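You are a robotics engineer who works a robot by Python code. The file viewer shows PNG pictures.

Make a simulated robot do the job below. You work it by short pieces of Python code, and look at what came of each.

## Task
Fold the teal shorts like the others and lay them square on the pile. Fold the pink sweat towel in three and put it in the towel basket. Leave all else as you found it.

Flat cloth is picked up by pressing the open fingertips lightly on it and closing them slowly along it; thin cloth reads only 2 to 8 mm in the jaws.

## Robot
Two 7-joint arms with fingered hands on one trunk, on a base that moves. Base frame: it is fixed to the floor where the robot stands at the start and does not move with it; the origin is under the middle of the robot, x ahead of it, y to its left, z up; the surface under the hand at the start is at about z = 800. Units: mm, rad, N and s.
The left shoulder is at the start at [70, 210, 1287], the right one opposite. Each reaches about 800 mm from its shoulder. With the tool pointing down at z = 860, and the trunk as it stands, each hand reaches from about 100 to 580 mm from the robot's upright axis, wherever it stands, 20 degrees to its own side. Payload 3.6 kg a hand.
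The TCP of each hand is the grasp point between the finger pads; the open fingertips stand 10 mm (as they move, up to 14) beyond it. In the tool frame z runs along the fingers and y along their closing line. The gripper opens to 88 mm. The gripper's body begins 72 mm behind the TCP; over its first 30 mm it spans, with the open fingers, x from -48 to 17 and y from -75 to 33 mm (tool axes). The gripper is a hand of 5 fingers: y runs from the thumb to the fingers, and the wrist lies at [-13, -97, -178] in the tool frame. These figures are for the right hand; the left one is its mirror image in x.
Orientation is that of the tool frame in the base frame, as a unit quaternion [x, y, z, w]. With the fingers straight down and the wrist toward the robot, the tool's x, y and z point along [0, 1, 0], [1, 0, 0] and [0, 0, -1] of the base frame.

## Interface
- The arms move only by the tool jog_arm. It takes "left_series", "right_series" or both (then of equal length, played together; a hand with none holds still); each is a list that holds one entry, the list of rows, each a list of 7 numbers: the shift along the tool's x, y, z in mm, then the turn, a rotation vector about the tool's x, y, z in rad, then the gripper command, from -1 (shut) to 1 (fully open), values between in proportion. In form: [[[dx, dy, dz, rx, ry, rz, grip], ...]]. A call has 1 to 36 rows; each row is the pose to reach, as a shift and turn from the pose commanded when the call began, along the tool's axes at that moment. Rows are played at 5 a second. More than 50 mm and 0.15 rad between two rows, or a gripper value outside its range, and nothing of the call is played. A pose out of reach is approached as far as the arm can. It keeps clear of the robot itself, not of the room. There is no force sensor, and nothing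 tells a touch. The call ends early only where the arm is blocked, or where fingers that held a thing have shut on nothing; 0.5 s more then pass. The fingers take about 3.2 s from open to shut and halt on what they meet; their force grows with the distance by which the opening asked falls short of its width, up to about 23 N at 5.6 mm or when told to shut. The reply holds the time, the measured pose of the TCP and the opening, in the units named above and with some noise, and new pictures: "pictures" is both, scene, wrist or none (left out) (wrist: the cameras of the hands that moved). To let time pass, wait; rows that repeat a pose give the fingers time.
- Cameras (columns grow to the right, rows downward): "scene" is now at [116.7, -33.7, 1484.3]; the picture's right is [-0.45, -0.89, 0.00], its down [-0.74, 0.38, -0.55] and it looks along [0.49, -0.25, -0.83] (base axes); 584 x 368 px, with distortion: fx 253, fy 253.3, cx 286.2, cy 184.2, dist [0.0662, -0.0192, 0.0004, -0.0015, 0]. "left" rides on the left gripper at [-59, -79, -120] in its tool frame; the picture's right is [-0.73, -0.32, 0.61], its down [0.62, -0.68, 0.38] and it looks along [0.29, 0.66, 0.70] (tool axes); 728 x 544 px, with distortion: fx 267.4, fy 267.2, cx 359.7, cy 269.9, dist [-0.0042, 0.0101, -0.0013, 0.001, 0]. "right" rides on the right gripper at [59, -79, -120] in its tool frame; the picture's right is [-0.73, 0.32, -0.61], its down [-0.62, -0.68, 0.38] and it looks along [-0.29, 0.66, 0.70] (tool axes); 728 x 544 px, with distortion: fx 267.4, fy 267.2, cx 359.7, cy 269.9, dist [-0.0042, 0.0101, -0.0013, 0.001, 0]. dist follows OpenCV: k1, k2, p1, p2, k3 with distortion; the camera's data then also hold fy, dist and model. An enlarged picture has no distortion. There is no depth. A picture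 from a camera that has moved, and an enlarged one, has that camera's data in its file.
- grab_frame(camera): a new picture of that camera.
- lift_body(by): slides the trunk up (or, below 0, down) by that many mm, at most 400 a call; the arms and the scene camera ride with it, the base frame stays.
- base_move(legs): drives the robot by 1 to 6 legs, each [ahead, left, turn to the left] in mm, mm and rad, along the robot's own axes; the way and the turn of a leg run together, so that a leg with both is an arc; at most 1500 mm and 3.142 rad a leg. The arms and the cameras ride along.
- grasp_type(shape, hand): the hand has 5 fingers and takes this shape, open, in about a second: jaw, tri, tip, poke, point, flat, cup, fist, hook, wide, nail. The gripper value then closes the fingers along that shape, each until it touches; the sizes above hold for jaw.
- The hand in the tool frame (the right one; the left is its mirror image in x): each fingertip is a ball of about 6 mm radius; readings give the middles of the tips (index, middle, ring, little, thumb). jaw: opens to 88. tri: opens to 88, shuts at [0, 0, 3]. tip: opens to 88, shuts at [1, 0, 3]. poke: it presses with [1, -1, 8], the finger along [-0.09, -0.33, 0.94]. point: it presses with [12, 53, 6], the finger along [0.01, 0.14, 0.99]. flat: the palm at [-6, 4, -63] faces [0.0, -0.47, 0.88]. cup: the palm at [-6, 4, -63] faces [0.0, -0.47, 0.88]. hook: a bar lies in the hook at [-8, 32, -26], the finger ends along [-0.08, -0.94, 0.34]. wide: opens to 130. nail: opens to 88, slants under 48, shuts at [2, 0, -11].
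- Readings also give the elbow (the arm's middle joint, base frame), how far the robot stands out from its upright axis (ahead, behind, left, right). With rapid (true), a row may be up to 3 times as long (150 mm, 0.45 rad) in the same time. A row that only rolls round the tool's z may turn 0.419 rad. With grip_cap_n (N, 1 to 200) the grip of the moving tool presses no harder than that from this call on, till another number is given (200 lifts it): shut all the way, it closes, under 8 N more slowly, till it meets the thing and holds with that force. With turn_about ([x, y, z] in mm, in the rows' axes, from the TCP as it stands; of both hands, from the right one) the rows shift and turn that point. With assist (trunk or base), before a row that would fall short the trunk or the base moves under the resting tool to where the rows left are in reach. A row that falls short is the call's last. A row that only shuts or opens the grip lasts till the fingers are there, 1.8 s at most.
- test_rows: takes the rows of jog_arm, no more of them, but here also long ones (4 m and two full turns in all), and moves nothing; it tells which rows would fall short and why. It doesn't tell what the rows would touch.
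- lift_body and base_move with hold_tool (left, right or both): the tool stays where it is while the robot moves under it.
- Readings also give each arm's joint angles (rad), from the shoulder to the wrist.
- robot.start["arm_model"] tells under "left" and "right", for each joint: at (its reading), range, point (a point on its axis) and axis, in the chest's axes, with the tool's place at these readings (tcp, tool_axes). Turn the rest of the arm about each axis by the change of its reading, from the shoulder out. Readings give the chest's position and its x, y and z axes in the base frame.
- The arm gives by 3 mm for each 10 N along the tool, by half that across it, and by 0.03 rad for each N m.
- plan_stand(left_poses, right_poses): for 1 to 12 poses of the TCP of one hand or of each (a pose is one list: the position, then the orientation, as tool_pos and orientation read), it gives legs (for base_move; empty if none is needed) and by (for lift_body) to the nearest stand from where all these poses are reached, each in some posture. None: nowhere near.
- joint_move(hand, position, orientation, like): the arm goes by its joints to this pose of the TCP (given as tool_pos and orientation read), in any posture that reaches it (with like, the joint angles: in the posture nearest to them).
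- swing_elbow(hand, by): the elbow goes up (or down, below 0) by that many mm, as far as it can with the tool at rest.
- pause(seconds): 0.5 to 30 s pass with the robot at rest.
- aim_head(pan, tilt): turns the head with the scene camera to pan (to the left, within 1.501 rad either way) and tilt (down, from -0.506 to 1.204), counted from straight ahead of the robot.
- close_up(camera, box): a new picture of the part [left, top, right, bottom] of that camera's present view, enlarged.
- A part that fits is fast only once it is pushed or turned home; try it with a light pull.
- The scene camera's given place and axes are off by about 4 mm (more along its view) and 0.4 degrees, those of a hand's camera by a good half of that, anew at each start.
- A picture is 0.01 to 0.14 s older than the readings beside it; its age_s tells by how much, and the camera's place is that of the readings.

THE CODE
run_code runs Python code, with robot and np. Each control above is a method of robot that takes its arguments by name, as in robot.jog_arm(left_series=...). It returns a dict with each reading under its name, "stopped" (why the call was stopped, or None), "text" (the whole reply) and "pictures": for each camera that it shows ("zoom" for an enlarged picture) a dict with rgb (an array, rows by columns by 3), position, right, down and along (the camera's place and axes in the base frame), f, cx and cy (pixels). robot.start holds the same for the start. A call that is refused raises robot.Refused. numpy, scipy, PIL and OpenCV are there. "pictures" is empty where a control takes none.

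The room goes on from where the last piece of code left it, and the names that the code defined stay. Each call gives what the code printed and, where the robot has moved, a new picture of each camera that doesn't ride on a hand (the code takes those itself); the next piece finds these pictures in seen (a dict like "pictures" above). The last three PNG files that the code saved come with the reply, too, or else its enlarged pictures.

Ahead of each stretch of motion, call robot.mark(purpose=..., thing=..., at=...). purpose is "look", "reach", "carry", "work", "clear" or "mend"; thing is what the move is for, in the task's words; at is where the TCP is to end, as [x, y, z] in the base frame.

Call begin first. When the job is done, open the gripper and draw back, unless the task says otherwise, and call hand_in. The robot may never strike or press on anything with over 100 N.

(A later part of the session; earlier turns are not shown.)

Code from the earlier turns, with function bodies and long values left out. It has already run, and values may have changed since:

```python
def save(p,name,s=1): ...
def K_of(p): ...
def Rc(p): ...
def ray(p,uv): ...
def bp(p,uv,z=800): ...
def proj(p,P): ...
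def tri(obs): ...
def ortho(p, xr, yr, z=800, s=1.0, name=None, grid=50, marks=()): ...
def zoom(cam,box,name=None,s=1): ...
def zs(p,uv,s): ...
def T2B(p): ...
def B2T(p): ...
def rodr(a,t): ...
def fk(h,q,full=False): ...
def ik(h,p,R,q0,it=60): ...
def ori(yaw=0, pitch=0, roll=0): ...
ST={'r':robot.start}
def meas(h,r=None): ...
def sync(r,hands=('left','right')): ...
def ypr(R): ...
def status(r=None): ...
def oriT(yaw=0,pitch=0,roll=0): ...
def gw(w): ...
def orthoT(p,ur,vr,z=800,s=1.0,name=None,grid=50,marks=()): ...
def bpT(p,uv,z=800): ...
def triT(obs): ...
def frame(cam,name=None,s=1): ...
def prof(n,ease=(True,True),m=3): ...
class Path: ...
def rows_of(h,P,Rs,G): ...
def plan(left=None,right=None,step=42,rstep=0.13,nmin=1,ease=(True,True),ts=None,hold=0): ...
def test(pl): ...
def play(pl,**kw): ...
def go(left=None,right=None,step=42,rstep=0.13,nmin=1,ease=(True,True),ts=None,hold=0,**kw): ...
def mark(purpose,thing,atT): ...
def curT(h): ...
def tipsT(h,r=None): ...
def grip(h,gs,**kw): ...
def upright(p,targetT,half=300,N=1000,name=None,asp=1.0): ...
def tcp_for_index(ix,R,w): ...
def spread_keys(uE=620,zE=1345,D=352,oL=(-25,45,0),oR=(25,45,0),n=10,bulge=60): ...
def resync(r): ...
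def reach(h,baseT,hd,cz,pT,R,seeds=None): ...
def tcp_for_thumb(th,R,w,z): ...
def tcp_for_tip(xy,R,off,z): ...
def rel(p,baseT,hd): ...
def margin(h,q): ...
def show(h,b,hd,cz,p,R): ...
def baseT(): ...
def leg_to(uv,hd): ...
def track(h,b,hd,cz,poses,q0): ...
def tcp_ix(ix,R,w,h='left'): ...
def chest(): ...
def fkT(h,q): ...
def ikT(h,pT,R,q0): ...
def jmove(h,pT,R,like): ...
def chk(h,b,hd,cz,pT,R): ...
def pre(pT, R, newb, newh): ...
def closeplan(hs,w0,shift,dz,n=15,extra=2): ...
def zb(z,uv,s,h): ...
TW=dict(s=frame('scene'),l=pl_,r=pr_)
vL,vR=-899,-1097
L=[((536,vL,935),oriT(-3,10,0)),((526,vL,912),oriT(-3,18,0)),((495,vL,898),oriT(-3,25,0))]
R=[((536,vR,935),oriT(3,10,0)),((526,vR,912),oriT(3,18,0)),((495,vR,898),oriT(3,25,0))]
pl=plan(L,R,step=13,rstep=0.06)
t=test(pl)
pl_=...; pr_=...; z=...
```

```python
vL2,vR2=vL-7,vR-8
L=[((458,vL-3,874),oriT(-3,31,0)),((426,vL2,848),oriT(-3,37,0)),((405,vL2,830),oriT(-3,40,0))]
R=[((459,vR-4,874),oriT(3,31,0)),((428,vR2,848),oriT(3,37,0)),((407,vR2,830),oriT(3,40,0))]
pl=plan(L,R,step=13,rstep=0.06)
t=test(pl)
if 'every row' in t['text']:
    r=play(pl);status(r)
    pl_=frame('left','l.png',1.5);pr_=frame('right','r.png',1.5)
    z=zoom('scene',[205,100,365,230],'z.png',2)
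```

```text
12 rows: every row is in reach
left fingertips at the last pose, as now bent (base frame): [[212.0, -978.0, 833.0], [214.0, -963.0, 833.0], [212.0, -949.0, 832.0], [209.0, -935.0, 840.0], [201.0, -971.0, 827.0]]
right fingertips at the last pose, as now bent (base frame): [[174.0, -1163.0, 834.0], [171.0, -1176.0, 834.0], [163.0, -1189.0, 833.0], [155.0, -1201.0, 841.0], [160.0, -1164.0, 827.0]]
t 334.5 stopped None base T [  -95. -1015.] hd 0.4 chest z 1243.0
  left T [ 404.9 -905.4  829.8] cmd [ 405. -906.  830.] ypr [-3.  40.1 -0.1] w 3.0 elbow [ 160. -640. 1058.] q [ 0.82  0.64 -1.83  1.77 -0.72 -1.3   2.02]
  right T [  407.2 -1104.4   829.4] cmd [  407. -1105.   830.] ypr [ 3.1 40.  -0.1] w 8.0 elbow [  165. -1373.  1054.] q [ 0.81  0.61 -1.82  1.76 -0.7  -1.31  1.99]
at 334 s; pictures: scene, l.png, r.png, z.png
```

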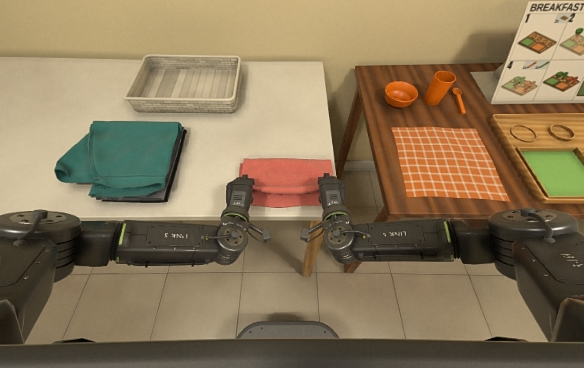

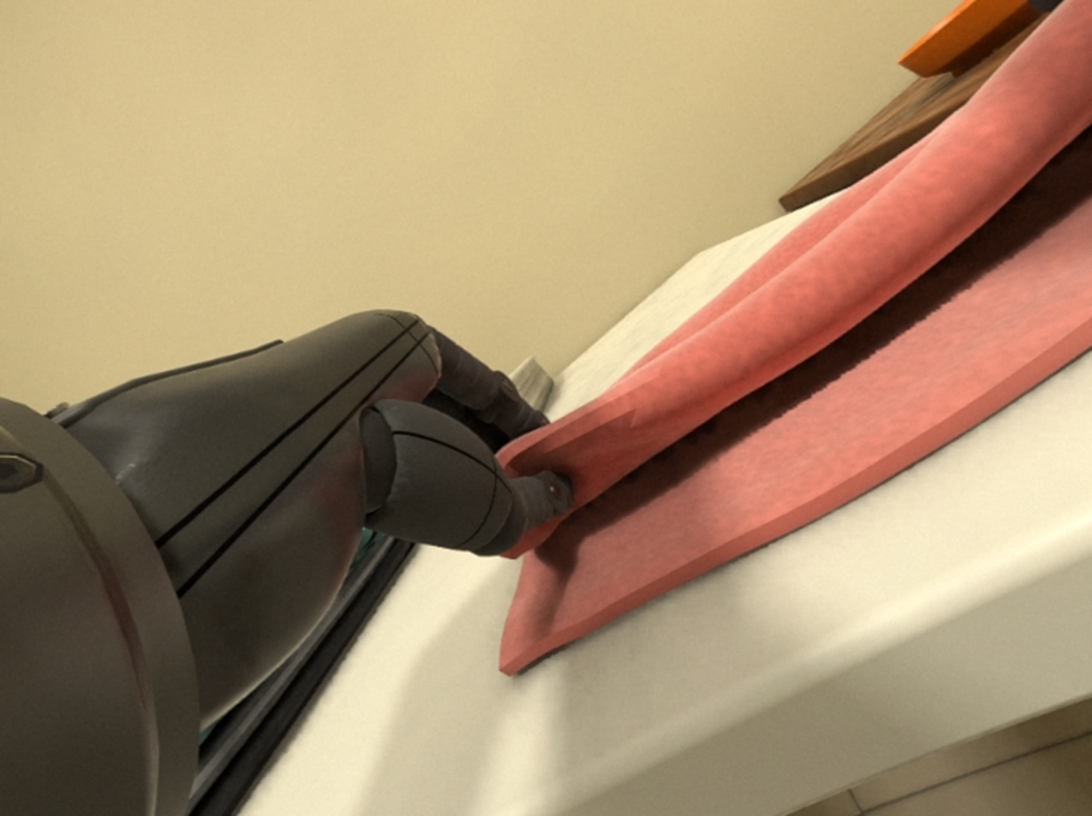

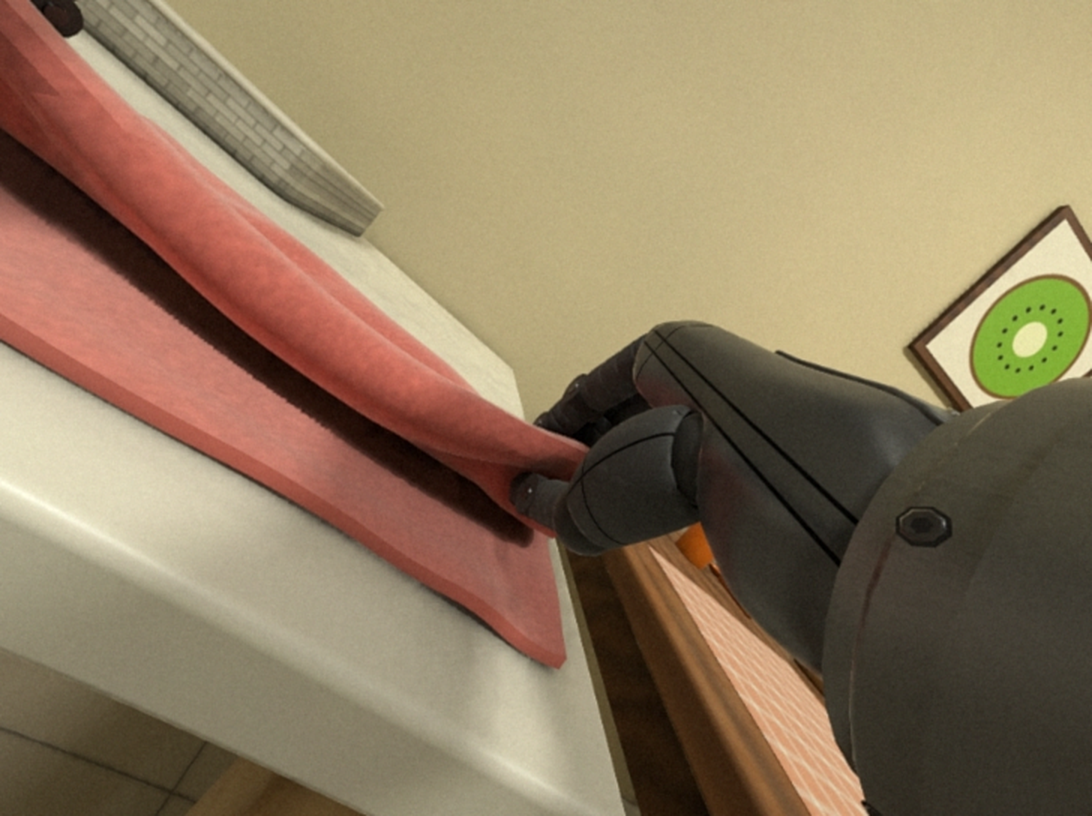

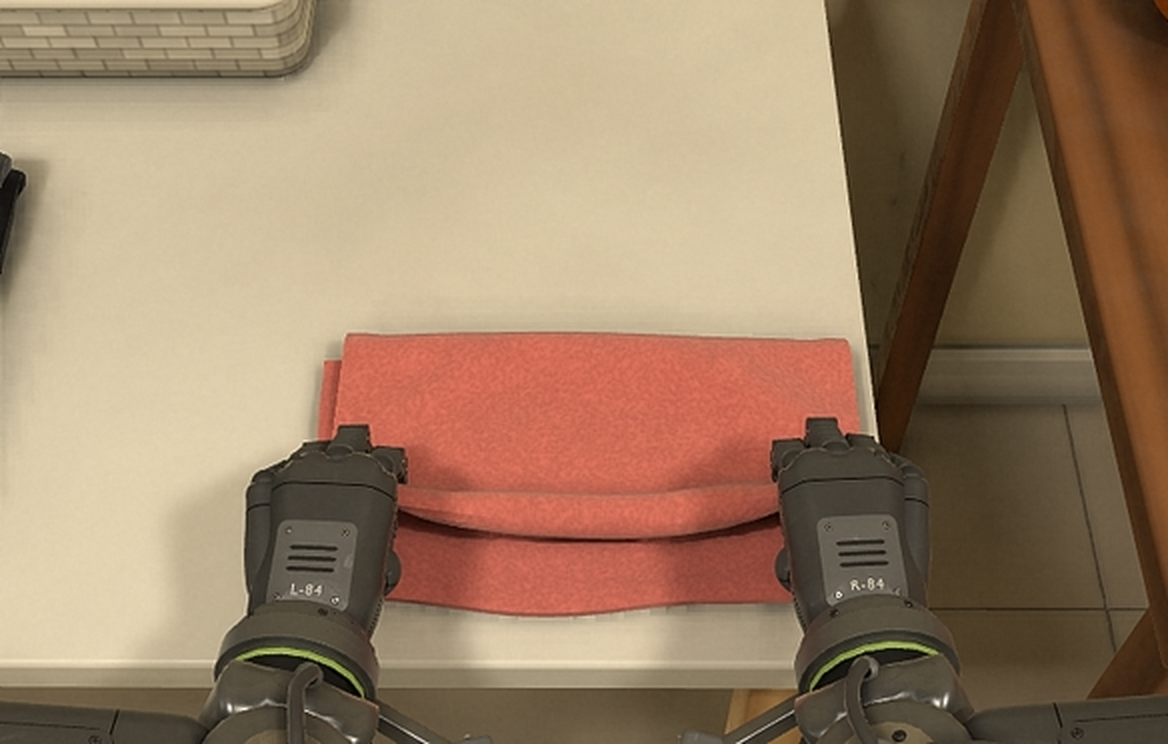

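```python
print('bottom edge',[zb(z,uv,2,805).tolist() for uv in [(400,600),(545,612),(780,600)]],zb(pl_,(503,668),1.5,805),zb(pr_,(562,660),1.5,805))
print('corner tri?',zb(pl_,(513,674),1.5,801),zb(pr_,(558,668),1.5,801))
for h in (822,832): print('far fold',h,[zb(z,uv,2,h).tolist() for uv in [(346,336),(590,332),(848,341)]])
print('S corner',zb(z,(325,362),2,808))
for h in (825,835): print('crest',h,zb(z,(590,538),2,h),zb(z,(590,492),2,h+10))
```

```text
bottom edge [[364.0, -915.0, 805.0], [358.0, -987.0, 805.0], [365.0, -1102.0, 805.0]] [ 362. -868.  805.] [  365. -1137.   805.]
corner tri? [ 363. -868.  801.] [  366. -1139.   801.]
far fold 822 [[515.0, -877.0, 822.0], [518.0, -1008.0, 822.0], [513.0, -1146.0, 822.0]]
far fold 832 [[507.0, -879.0, 832.0], [510.0, -1008.0, 832.0], [505.0, -1143.0, 832.0]]
S corner [ 508. -864.  808.]
crest 825 [  388. -1008.   825.] [  408. -1008.   835.]
crest 835 [  382. -1008.   835.] [  402. -1008.   845.]
at 334 s; pictures: none, as the robot has not moved
```

```python
L=[((398,vL2,830),oriT(-3,32,0),gw(14)),((388,vL2,832),oriT(-3,26,0),gw(30)),((358,vL2,839),oriT(-3,22,0),gw(36)),((352,vL2,868),oriT(-3,16,0),gw(46)),((410,vL2,895),oriT(-3,5,0),gw(56)),((492,vL2-4,880),oriT(-3,-7,0),gw(58))]
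R=[((400,vR2,830),oriT(3,32,0),gw(14)),((390,vR2,832),oriT(3,26,0),gw(30)),((360,vR2,839),oriT(3,22,0),gw(36)),((354,vR2,868),oriT(3,16,0),gw(46)),((410,vR2,895),oriT(3,5,0),gw(56)),((492,vR2,880),oriT(3,-7,0),gw(58))]
pl=plan(L,R,step=36,ts=[0.12,0.28,0.46,0.60,0.78,1.0],nmin=23)
t=test(pl)
if 'every row' in t['text']:
    n=len(pl['left'][0]);k=14
    mark('clear','pink sweat towel',(352,vL2,868))
    r=play(pl);status(r)
    pl_=frame('left','l.png',1.5);pr_=frame('right','r.png',1.5)
    z=zoom('scene',[205,100,365,230],'z.png',2)
```

```text
23 rows: every row is in reach
left fingertips at the last pose, as now bent (base frame): [[295.0, -1000.0, 875.0], [298.0, -985.0, 876.0], [296.0, -971.0, 880.0], [302.0, -959.0, 889.0], [284.0, -993.0, 879.0]]
right fingertips at the last pose, as now bent (base frame): [[257.0, -1181.0, 875.0], [254.0, -1194.0, 876.0], [247.0, -1207.0, 879.0], [247.0, -1220.0, 889.0], [243.0, -1182.0, 880.0]]
t 339.5 stopped None base T [  -95. -1015.] hd 0.4 chest z 1242.4
  left T [ 492.4 -909.2  879.8] cmd [ 492. -910.  880.] ypr [-2.9 -7.1 -0.2] w 57.4 elbow [ 235. -672. 1139.] q [ 1.19  0.52 -1.56  1.47  0.78 -1.08  1.1 ]
  right T [  492.3 -1104.1   879.9] cmd [  492. -1105.   880.] ypr [ 2.9 -7.2  0.2] w 58.5 elbow [  235. -1344.  1129.] q [ 1.15  0.51 -1.5   1.47  0.75 -1.12  1.08]
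at 339 s; pictures: scene, l.png, r.png, z.png
```

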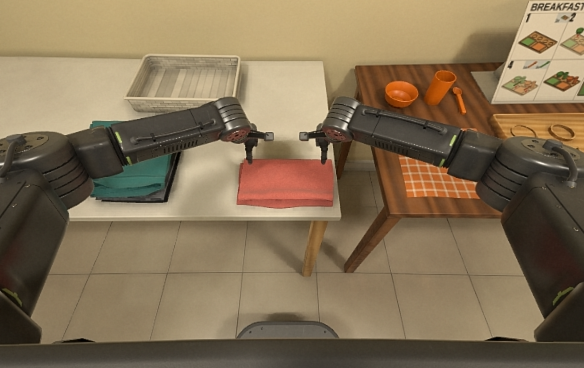

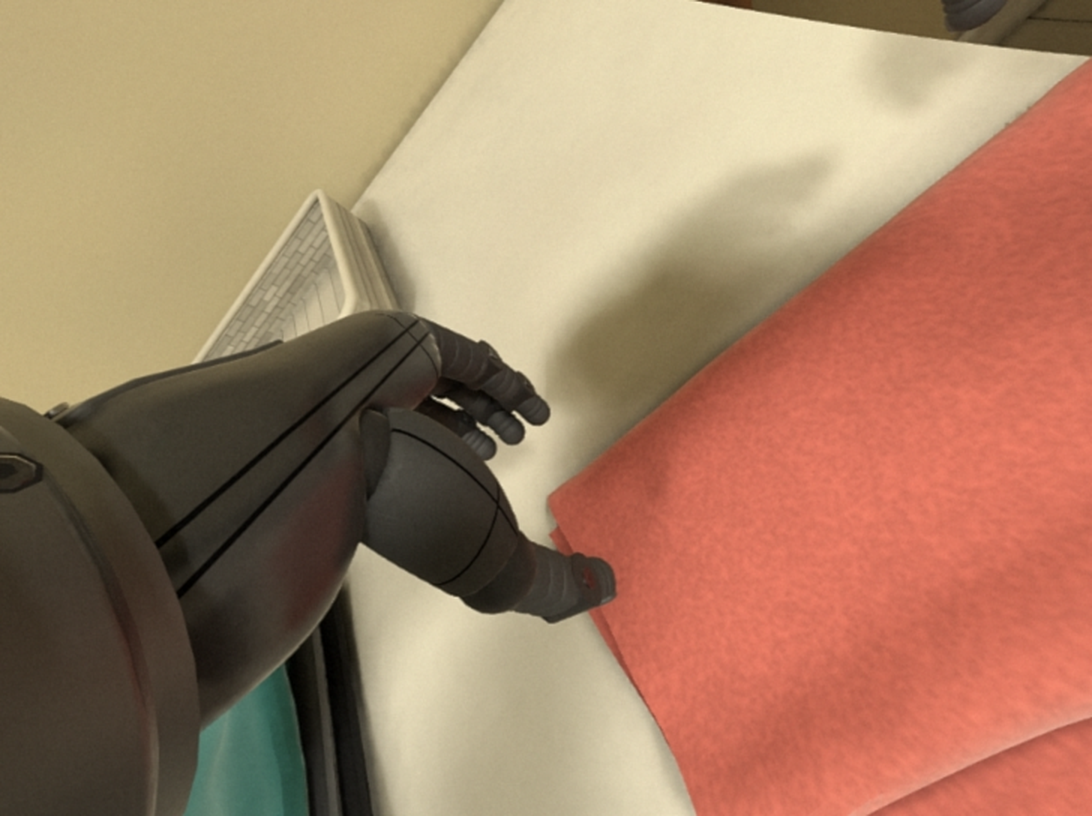

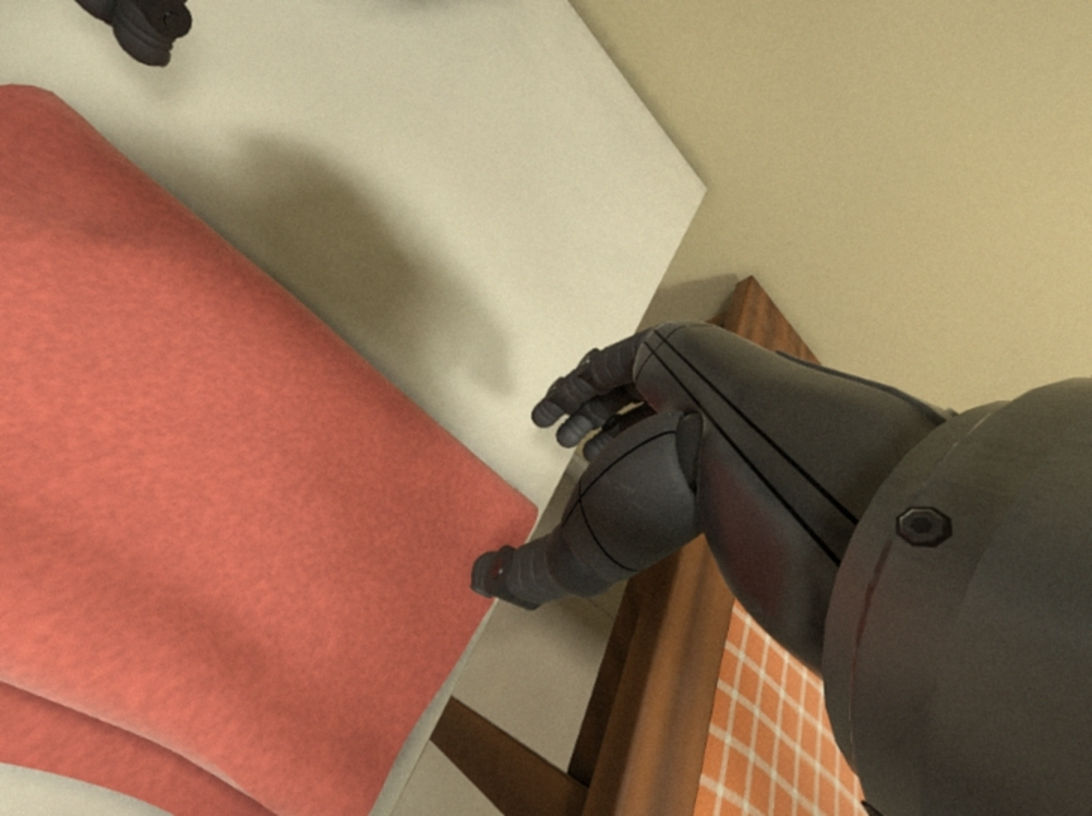

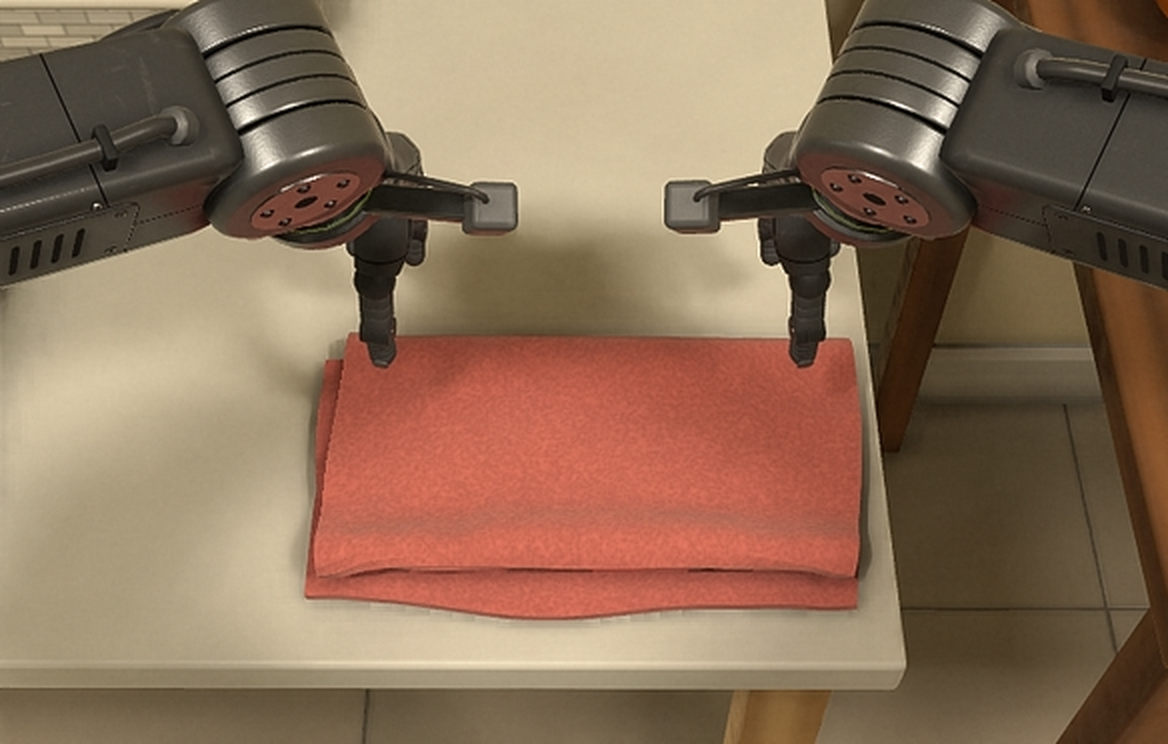

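```python
print('fold corner L',triT([zs(pl_,(548,497),1.5),zs(z,(347,335),2),zs(pr_,(45,91),1.5)]),'R',triT([zs(pr_,(537,508),1.5),zs(z,(849,340),2)]))
for h in (818,826):
    print(h,[zb(pl_,uv,1.5,h)[:2].tolist() for uv in [(548,497),(690,382),(850,252),(1085,60)]],[zb(pr_,uv,1.5,h)[:2].tolist() for uv in [(60,97),(200,218),(380,374),(535,505)]])
print('crest',[zb(z,uv,2,820)[:2].tolist() for uv in [(315,577),(590,570),(855,577)]],'bottom',[zb(z,uv,2,804)[:2].tolist() for uv in [(305,595),(550,617),(857,607)]])
zk=zoom('scene',[110,40,260,125],'zk.png',2)
save(TW['s'],'b.png',1)
orthoT(TW['s'],(680,1000),(-900,-420),z=874,s=2,name='o.png')
orthoT(TW['s'],(680,1000),(-900,-420),z=808,s=2,name='o2.png')
save(zk,'zk.png',2)
```

```text
fold corner L (array([ 519. , -876.3,  816.4]), [0.4, 0.5, 0.4]) R (array([  518.6, -1146.8,   813.8]), [1.2, 1.2])
818 [[518.0, -877.0], [516.0, -974.0], [515.0, -1059.0], [515.0, -1147.0]] [[520.0, -881.0], [518.0, -938.0], [517.0, -1034.0], [516.0, -1142.0]]
826 [[514.0, -880.0], [512.0, -973.0], [511.0, -1055.0], [511.0, -1139.0]] [[516.0, -888.0], [515.0, -942.0], [513.0, -1035.0], [512.0, -1138.0]]
crest [[369.0, -876.0], [373.0, -1008.0], [370.0, -1136.0]] bottom [[367.0, -868.0], [356.0, -989.0], [362.0, -1139.0]]
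at 339 s; pictures: o.png, o2.png, zk.png
```

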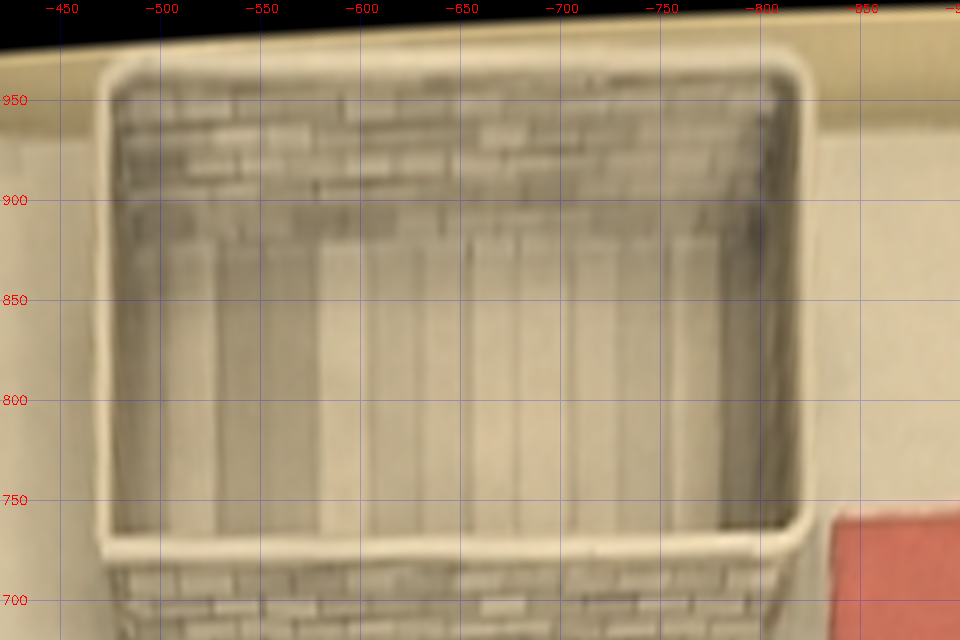

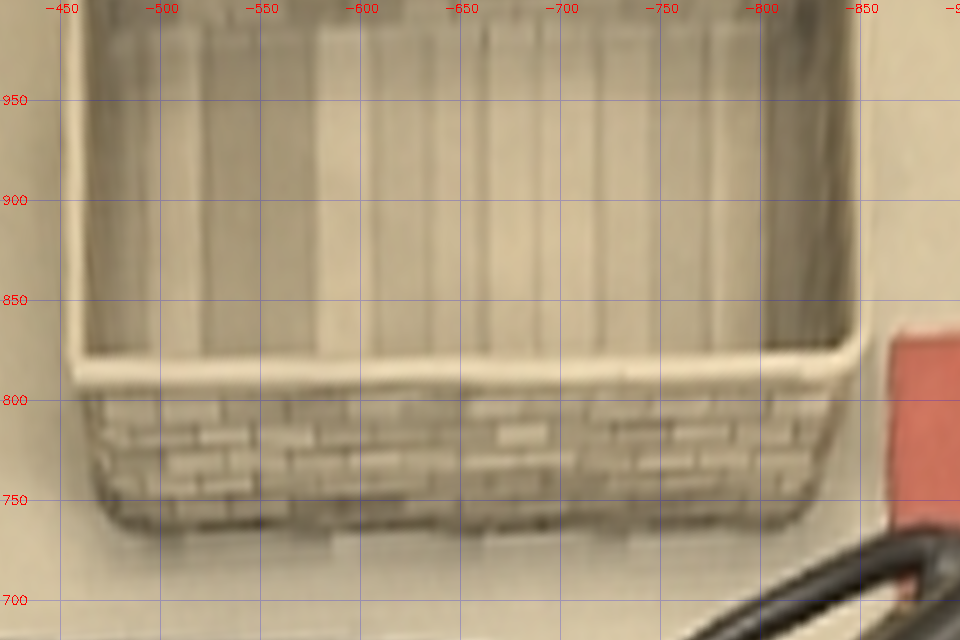

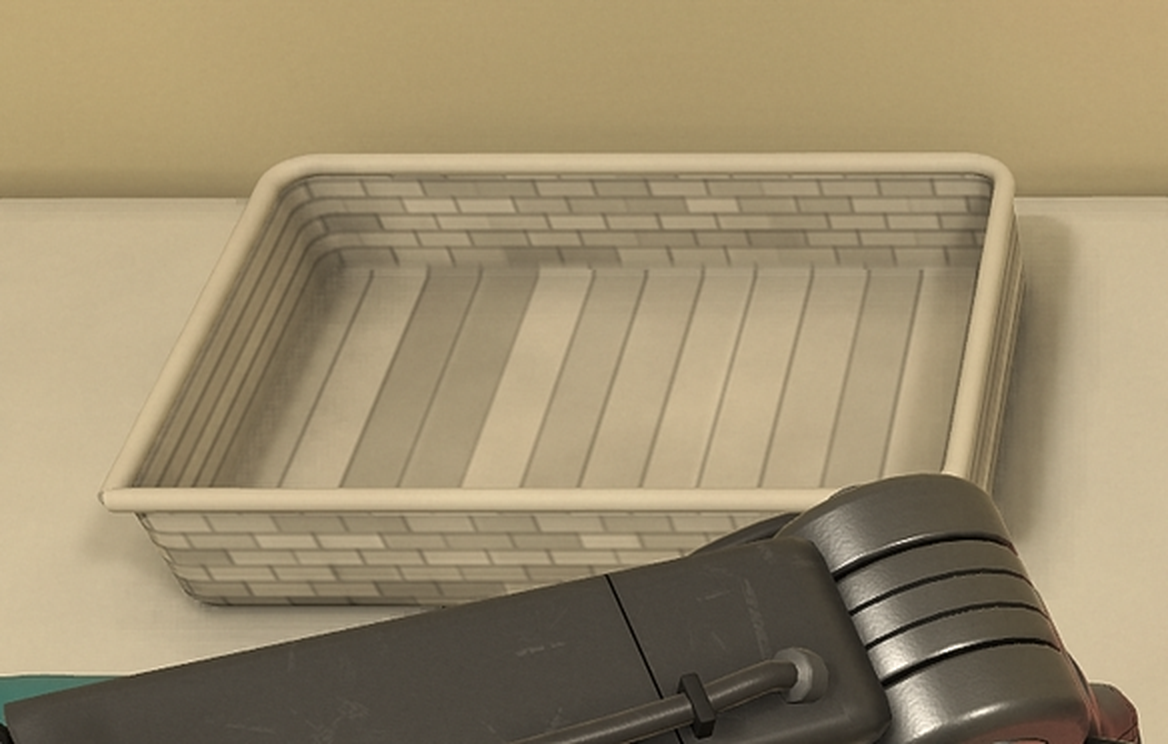

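```python
RLk=oriT(-3,-6.5,0);RRk=oriT(3,-6.5,0)
vL,vR=-912,-1107
L=[((499,vL,845),RLk,gw(57)),((499,vL,813.8),RLk,gw(57))]
R=[((496,vR,845),RRk,gw(57)),((496,vR,813.8),RRk,gw(57))]
pl=plan(L,R,step=16)
t=test(pl)
if 'every row' in t['text']:
    mark('reach','pink sweat towel',(499,vL,814))
    r=play(pl);status(r)
    print(tipsT('left'),tipsT('right'))
    pl_=frame('left','l.png',1.5);pr_=frame('right','r.png',1.5)
```

```text
8 rows: every row is in reach
left fingertips at the last pose, as now bent (base frame): [[325.0, -1010.0, 807.0], [329.0, -997.0, 807.0], [333.0, -983.0, 810.0], [340.0, -972.0, 821.0], [260.0, -987.0, 815.0]]
right fingertips at the last pose, as now bent (base frame): [[283.0, -1187.0, 807.0], [282.0, -1202.0, 807.0], [280.0, -1215.0, 810.0], [278.0, -1227.0, 820.0], [215.0, -1181.0, 815.0]]
t 341.4 stopped None base T [  -95. -1015.] hd 0.4 chest z 1242.5
  left T [ 499.2 -911.6  814.2] cmd [ 499.  -912.   813.8] ypr [-3.  -6.6 -0.3] w 57.4 elbow [ 230. -697. 1106.] q [ 1.08  0.43 -1.57  1.27  0.7  -0.94  1.08]
  right T [  496.2 -1106.5   814.4] cmd [  496.  -1107.    813.8] ypr [ 2.9 -6.7  0.3] w 59.3 elbow [  227. -1325.  1098.] q [ 1.04  0.44 -1.51  1.3   0.67 -0.97  1.07]
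[[ 532.3 -918.5  807.2]
 [ 534.  -904.   807.2]
 [ 534.8 -890.6  810.5]
 [ 539.  -877.4  820.6]
 [ 464.8 -910.2  815.6]] [[  528.5 -1100.1   807.8]
 [  531.3 -1114.8   807.7]
 [  532.  -1127.8   810.5]
 [  532.9 -1139.6   820.5]
 [  460.9 -1108.1   815.4]]
at 341 s; pictures: scene, l.png, r.png
```

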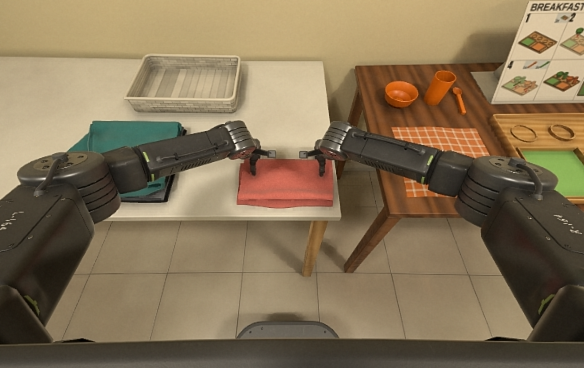

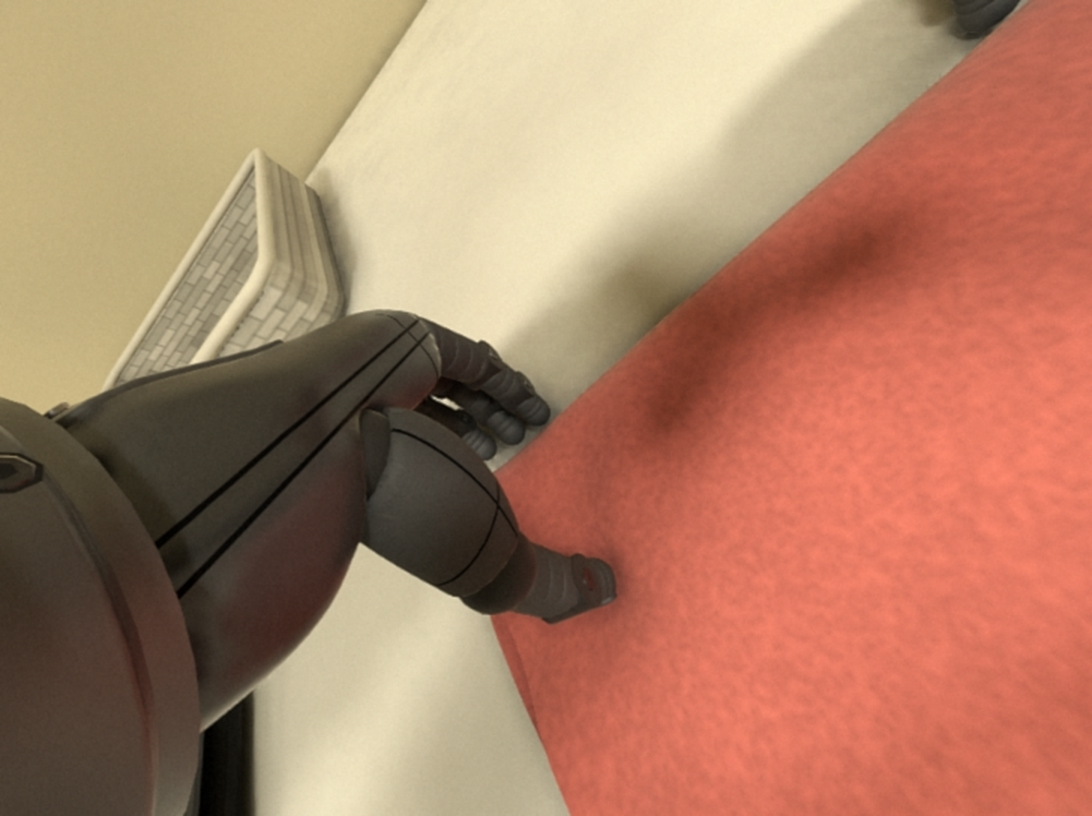

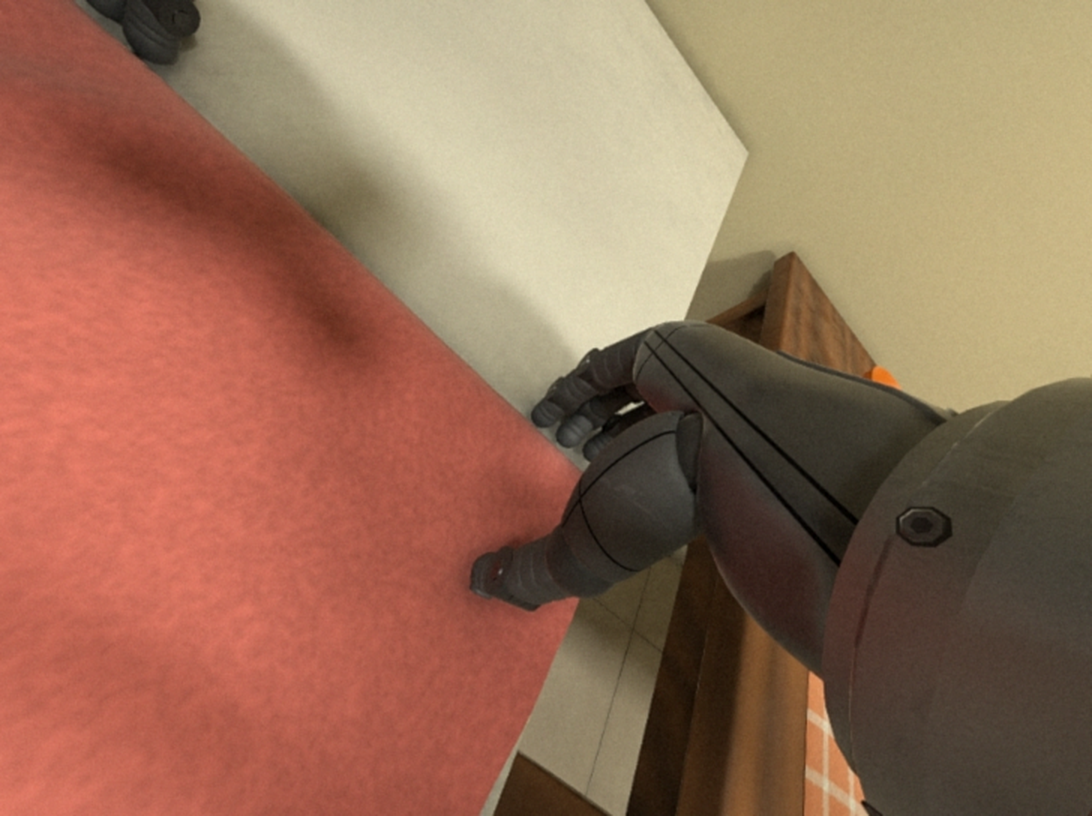

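```python
pl=closeplan(['left','right'],57,21,-2,n=15,extra=2)
r=play(pl,grip_cap_n=12);status(r)
print(tipsT('left'),tipsT('right'))
pl_=frame('left','l.png',1.5);pr_=frame('right','r.png',1.5)
z=zoom('scene',[205,100,365,230],'z.png',2)
```

```text
t 345.3 stopped None base T [  -95. -1015.] hd 0.4 chest z 1242.2
  left T [ 478.6 -910.7  813.5] cmd [ 478.  -910.9  811.8] ypr [-3.  -6.5 -0.2] w 19.0 elbow [ 225. -684. 1106.] q [ 1.08  0.48 -1.6   1.38  0.66 -0.96  1.16]
  right T [  475.4 -1107.4   813.4] cmd [  475.  -1108.1   811.8] ypr [ 2.9 -6.8  0.2] w 17.5 elbow [  220. -1338.  1094.] q [ 1.02  0.49 -1.51  1.4   0.62 -1.01  1.12]
[[ 492.4 -916.2  809.3]
 [ 494.9 -902.2  809.5]
 [ 492.6 -888.3  812. ]
 [ 494.7 -875.6  821.2]
 [ 471.6 -911.8  814.3]] [[  485.  -1101.4   810. ]
 [  487.9 -1115.7   809.4]
 [  485.3 -1129.9   811.1]
 [  513.1 -1141.1   819. ]
 [  464.1 -1106.3   813.9]]
at 345 s; pictures: scene, l.png, r.png, z.png
```

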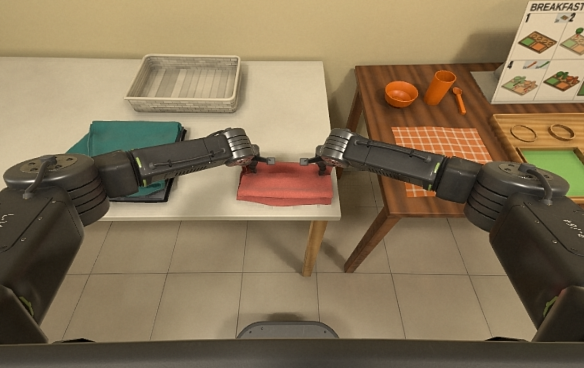

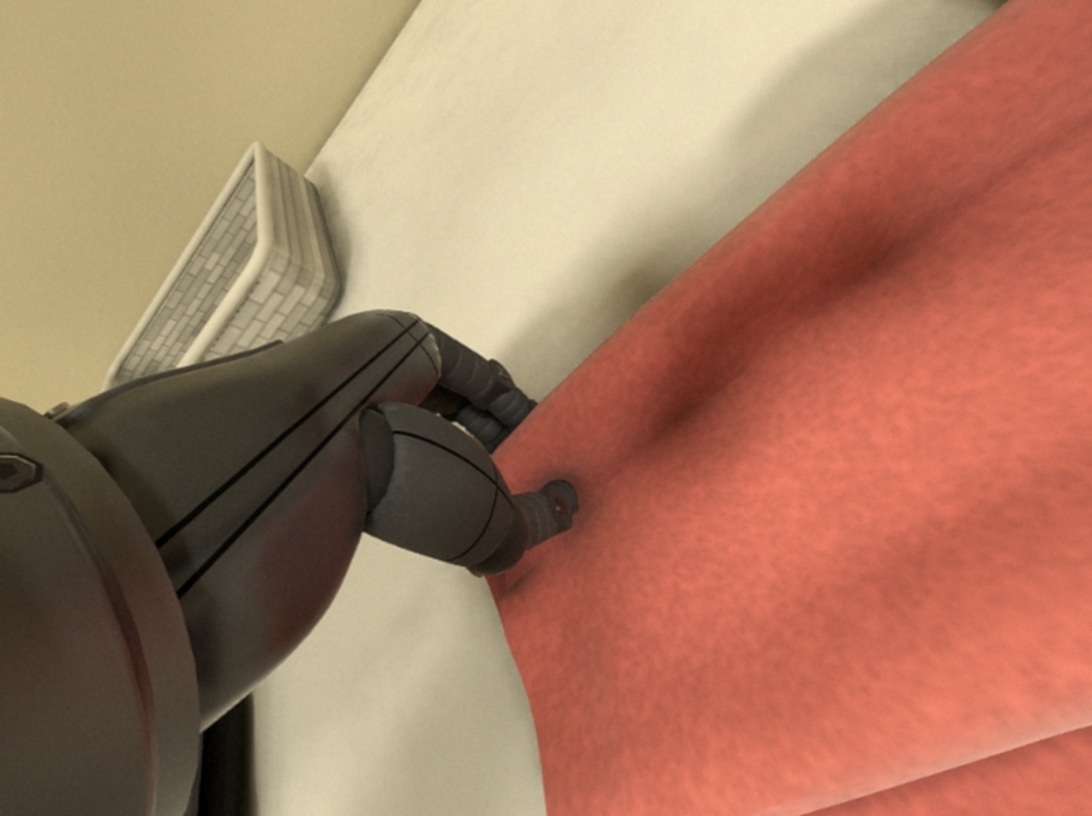

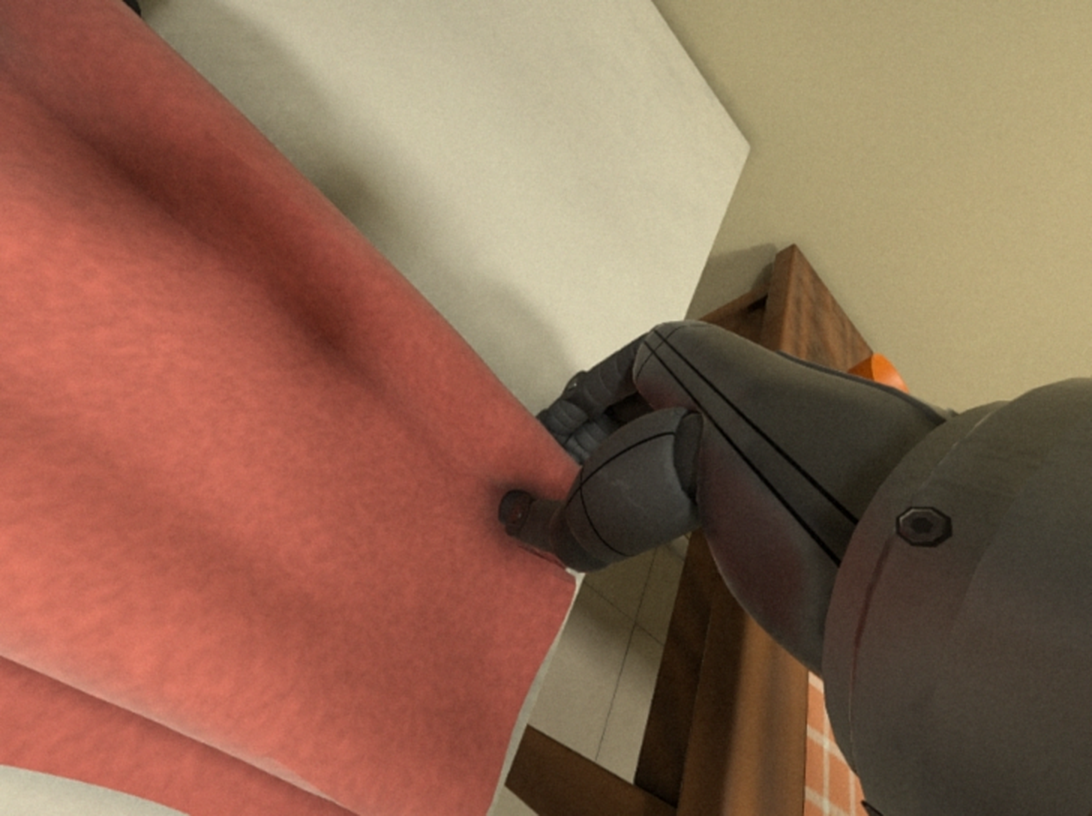

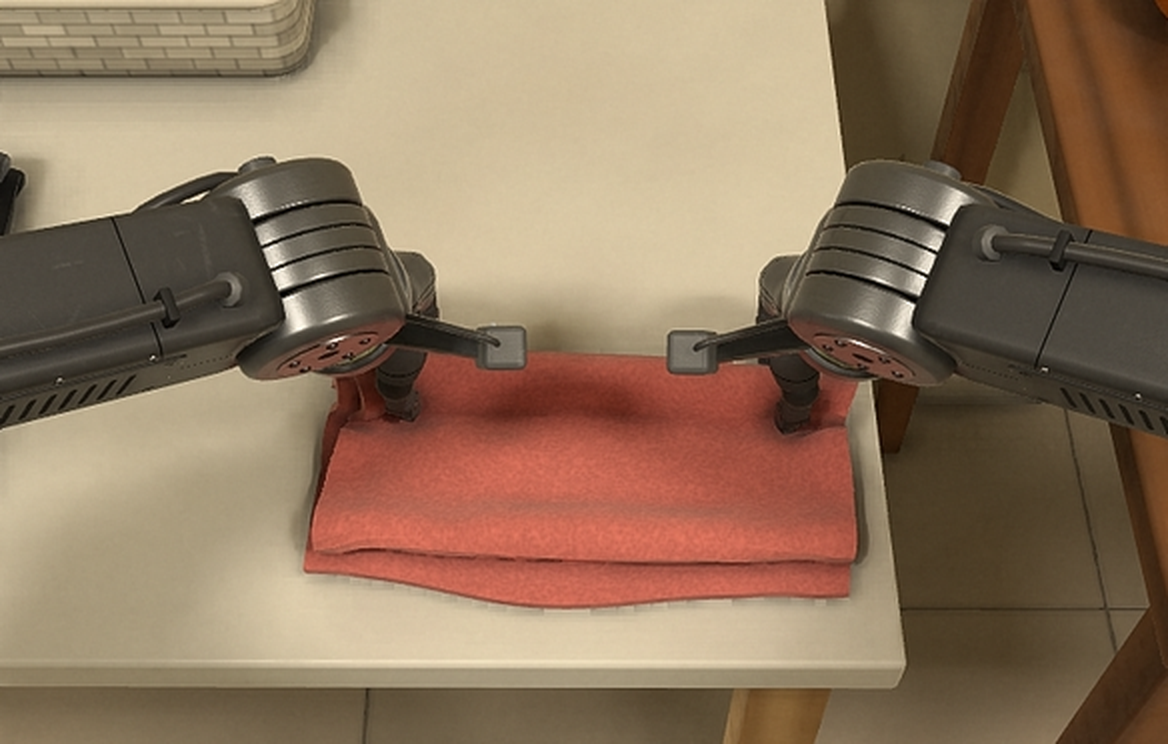

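```python
L=[((474,-911,860),oriT(-3,-6,0)),((462,-911,940),oriT(-3,-4,0)),((460,-911,1020),oriT(-3,-2,0))]
R=[((472,-1109,860),oriT(3,-6,0)),((461,-1109,940),oriT(3,-4,0)),((460,-1109,1020),oriT(3,-2,0))]
pl=plan(L,R,step=24)
t=test(pl)
if 'every row' in t['text']:
    mark('carry','pink sweat towel',(890,-552,822))
    r=play(pl);status(r)
    pl_=frame('left','l.png',1.5);pr_=frame('right','r.png',1.5)
    z=zoom('scene',[195,60,375,200],'z.png',2)
    print({k:v for k,v in r.items() if 'stand' in k or 'out' in k})
```

```text
12 rows: every row is in reach
left fingertips at the last pose, as now bent (base frame): [[269.0, -996.0, 1018.0], [274.0, -982.0, 1016.0], [274.0, -968.0, 1020.0], [278.0, -957.0, 1030.0], [249.0, -986.0, 1020.0]]
right fingertips at the last pose, as now bent (base frame): [[225.0, -1177.0, 1016.0], [224.0, -1191.0, 1017.0], [219.0, -1205.0, 1018.0], [243.0, -1222.0, 1029.0], [203.0, -1178.0, 1019.0]]
t 348.2 stopped None base T [  -95. -1015.] hd 0.4 chest z 1243.6
  left T [ 459.6 -910.4 1019.5] cmd [ 460. -911. 1020.] ypr [-2.9 -2.1 -0.3] w 12.9 elbow [ 232. -634. 1232.] q [ 1.53  0.66 -1.66  1.86  0.93 -1.25  1.27]
  right T [  459.8 -1108.1  1019.6] cmd [  460. -1109.  1020.] ypr [ 3.  -2.   0.1] w 14.1 elbow [  236. -1387.  1231.] q [ 1.53  0.66 -1.65  1.86  0.92 -1.26  1.28]
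{"left joints allow a turn about the tool's z of": [1.92, -1.571], "right joints allow a turn about the tool's z of": [1.571, -1.92], 'stands out': [600.0, 270.0, 440.0, 440.0]}
at 349 s; pictures: scene, l.png, r.png, z.png
```

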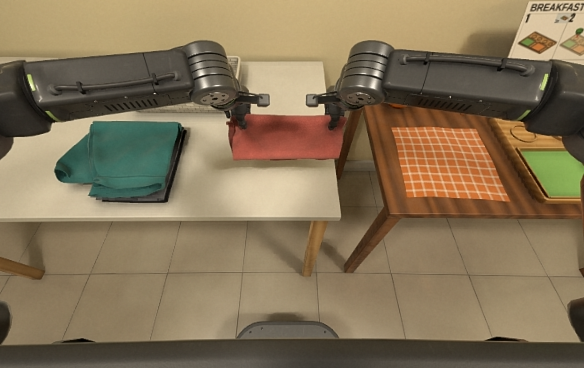

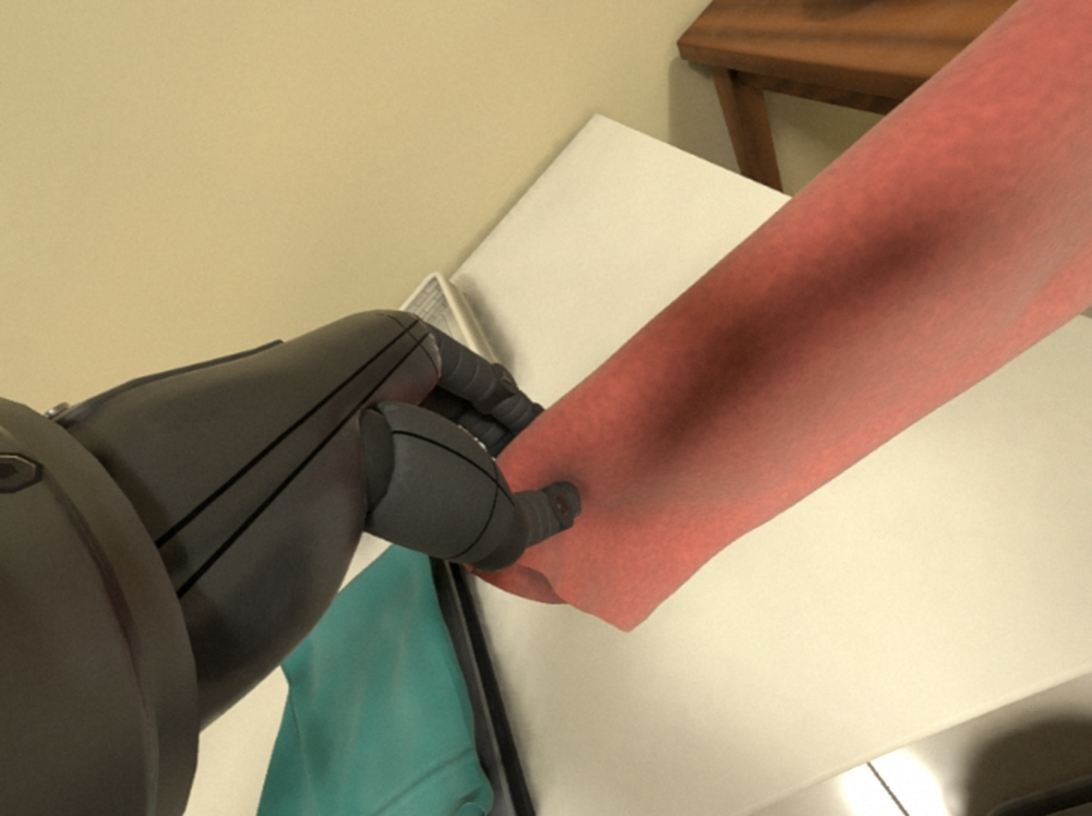

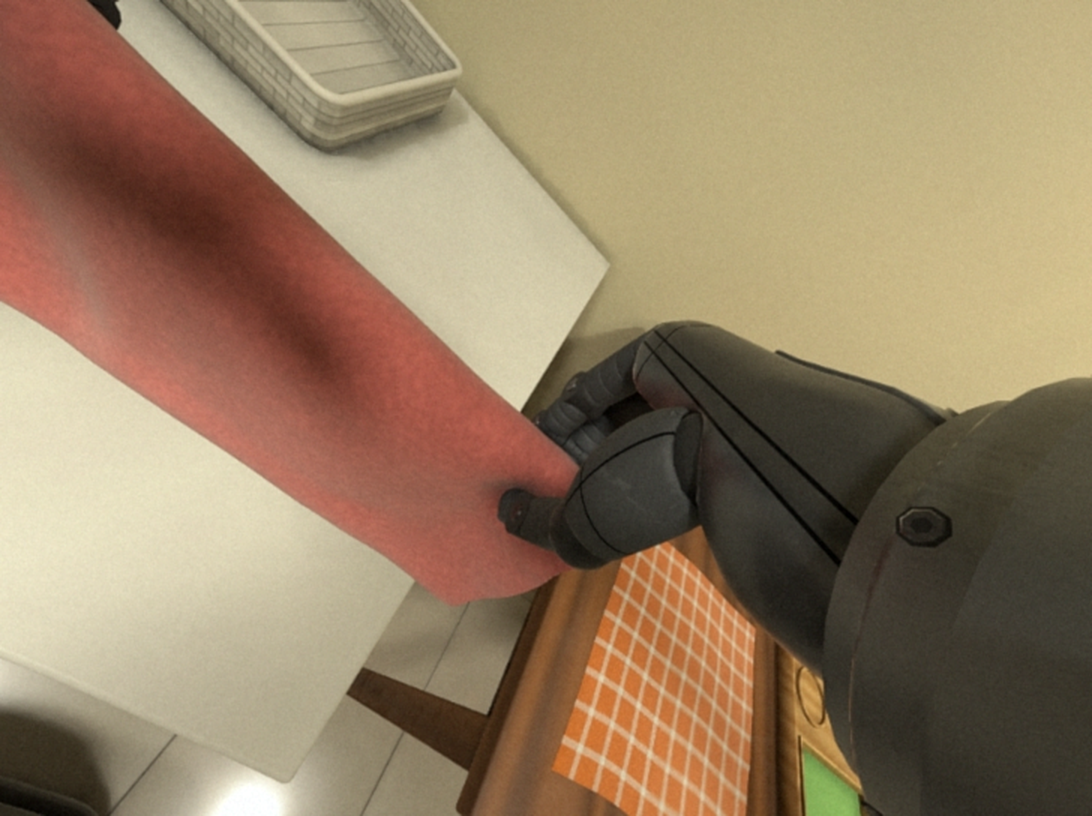

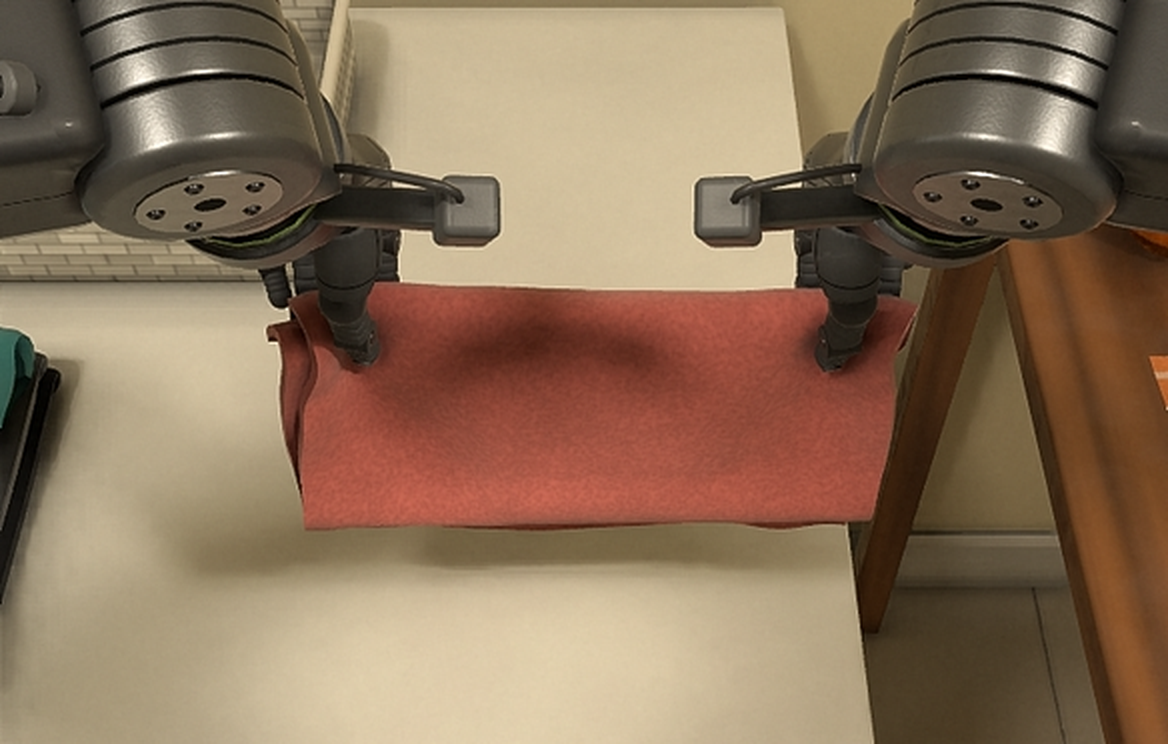

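```python
print('hang',triT([zs(z,(305,528),2),zs(pl_,(627,631),1.5)]),triT([zs(z,(872,519),2),zs(pr_,(452,605),1.5)]))
r=robot.base_move(legs=[leg_to((235,-655),0.4)]);ST['r']=r;resync(r)
p=frame('scene','s.png',2)
pl_=frame('left','l.png',1.5);pr_=frame('right','r.png',1.5)
```

```text
hang (array([ 416.9, -877.2,  943.9]), [0.5, 0.5]) (array([  429.8, -1140.2,   935.5]), [0.4, 0.4])
t 351.9 stopped None base T [ 237. -649.] hd 0.2 chest z 1243.5
  left T [ 791.  -547.6 1019.3] cmd [ 791.  -547.6 1019.3] ypr [-2.9 -2.2 -0.2] w 12.9 elbow [ 563. -272. 1232.] q [ 1.53  0.66 -1.66  1.85  0.93 -1.25  1.27]
  right T [ 791.1 -745.2 1019.2] cmd [ 791.1 -745.2 1019.2] ypr [ 3.1 -2.   0.1] w 14.1 elbow [  567. -1024.  1231.] q [ 1.53  0.66 -1.65  1.86  0.92 -1.26  1.28]
at 352 s; pictures: scene, s.png, l.png, r.png
```

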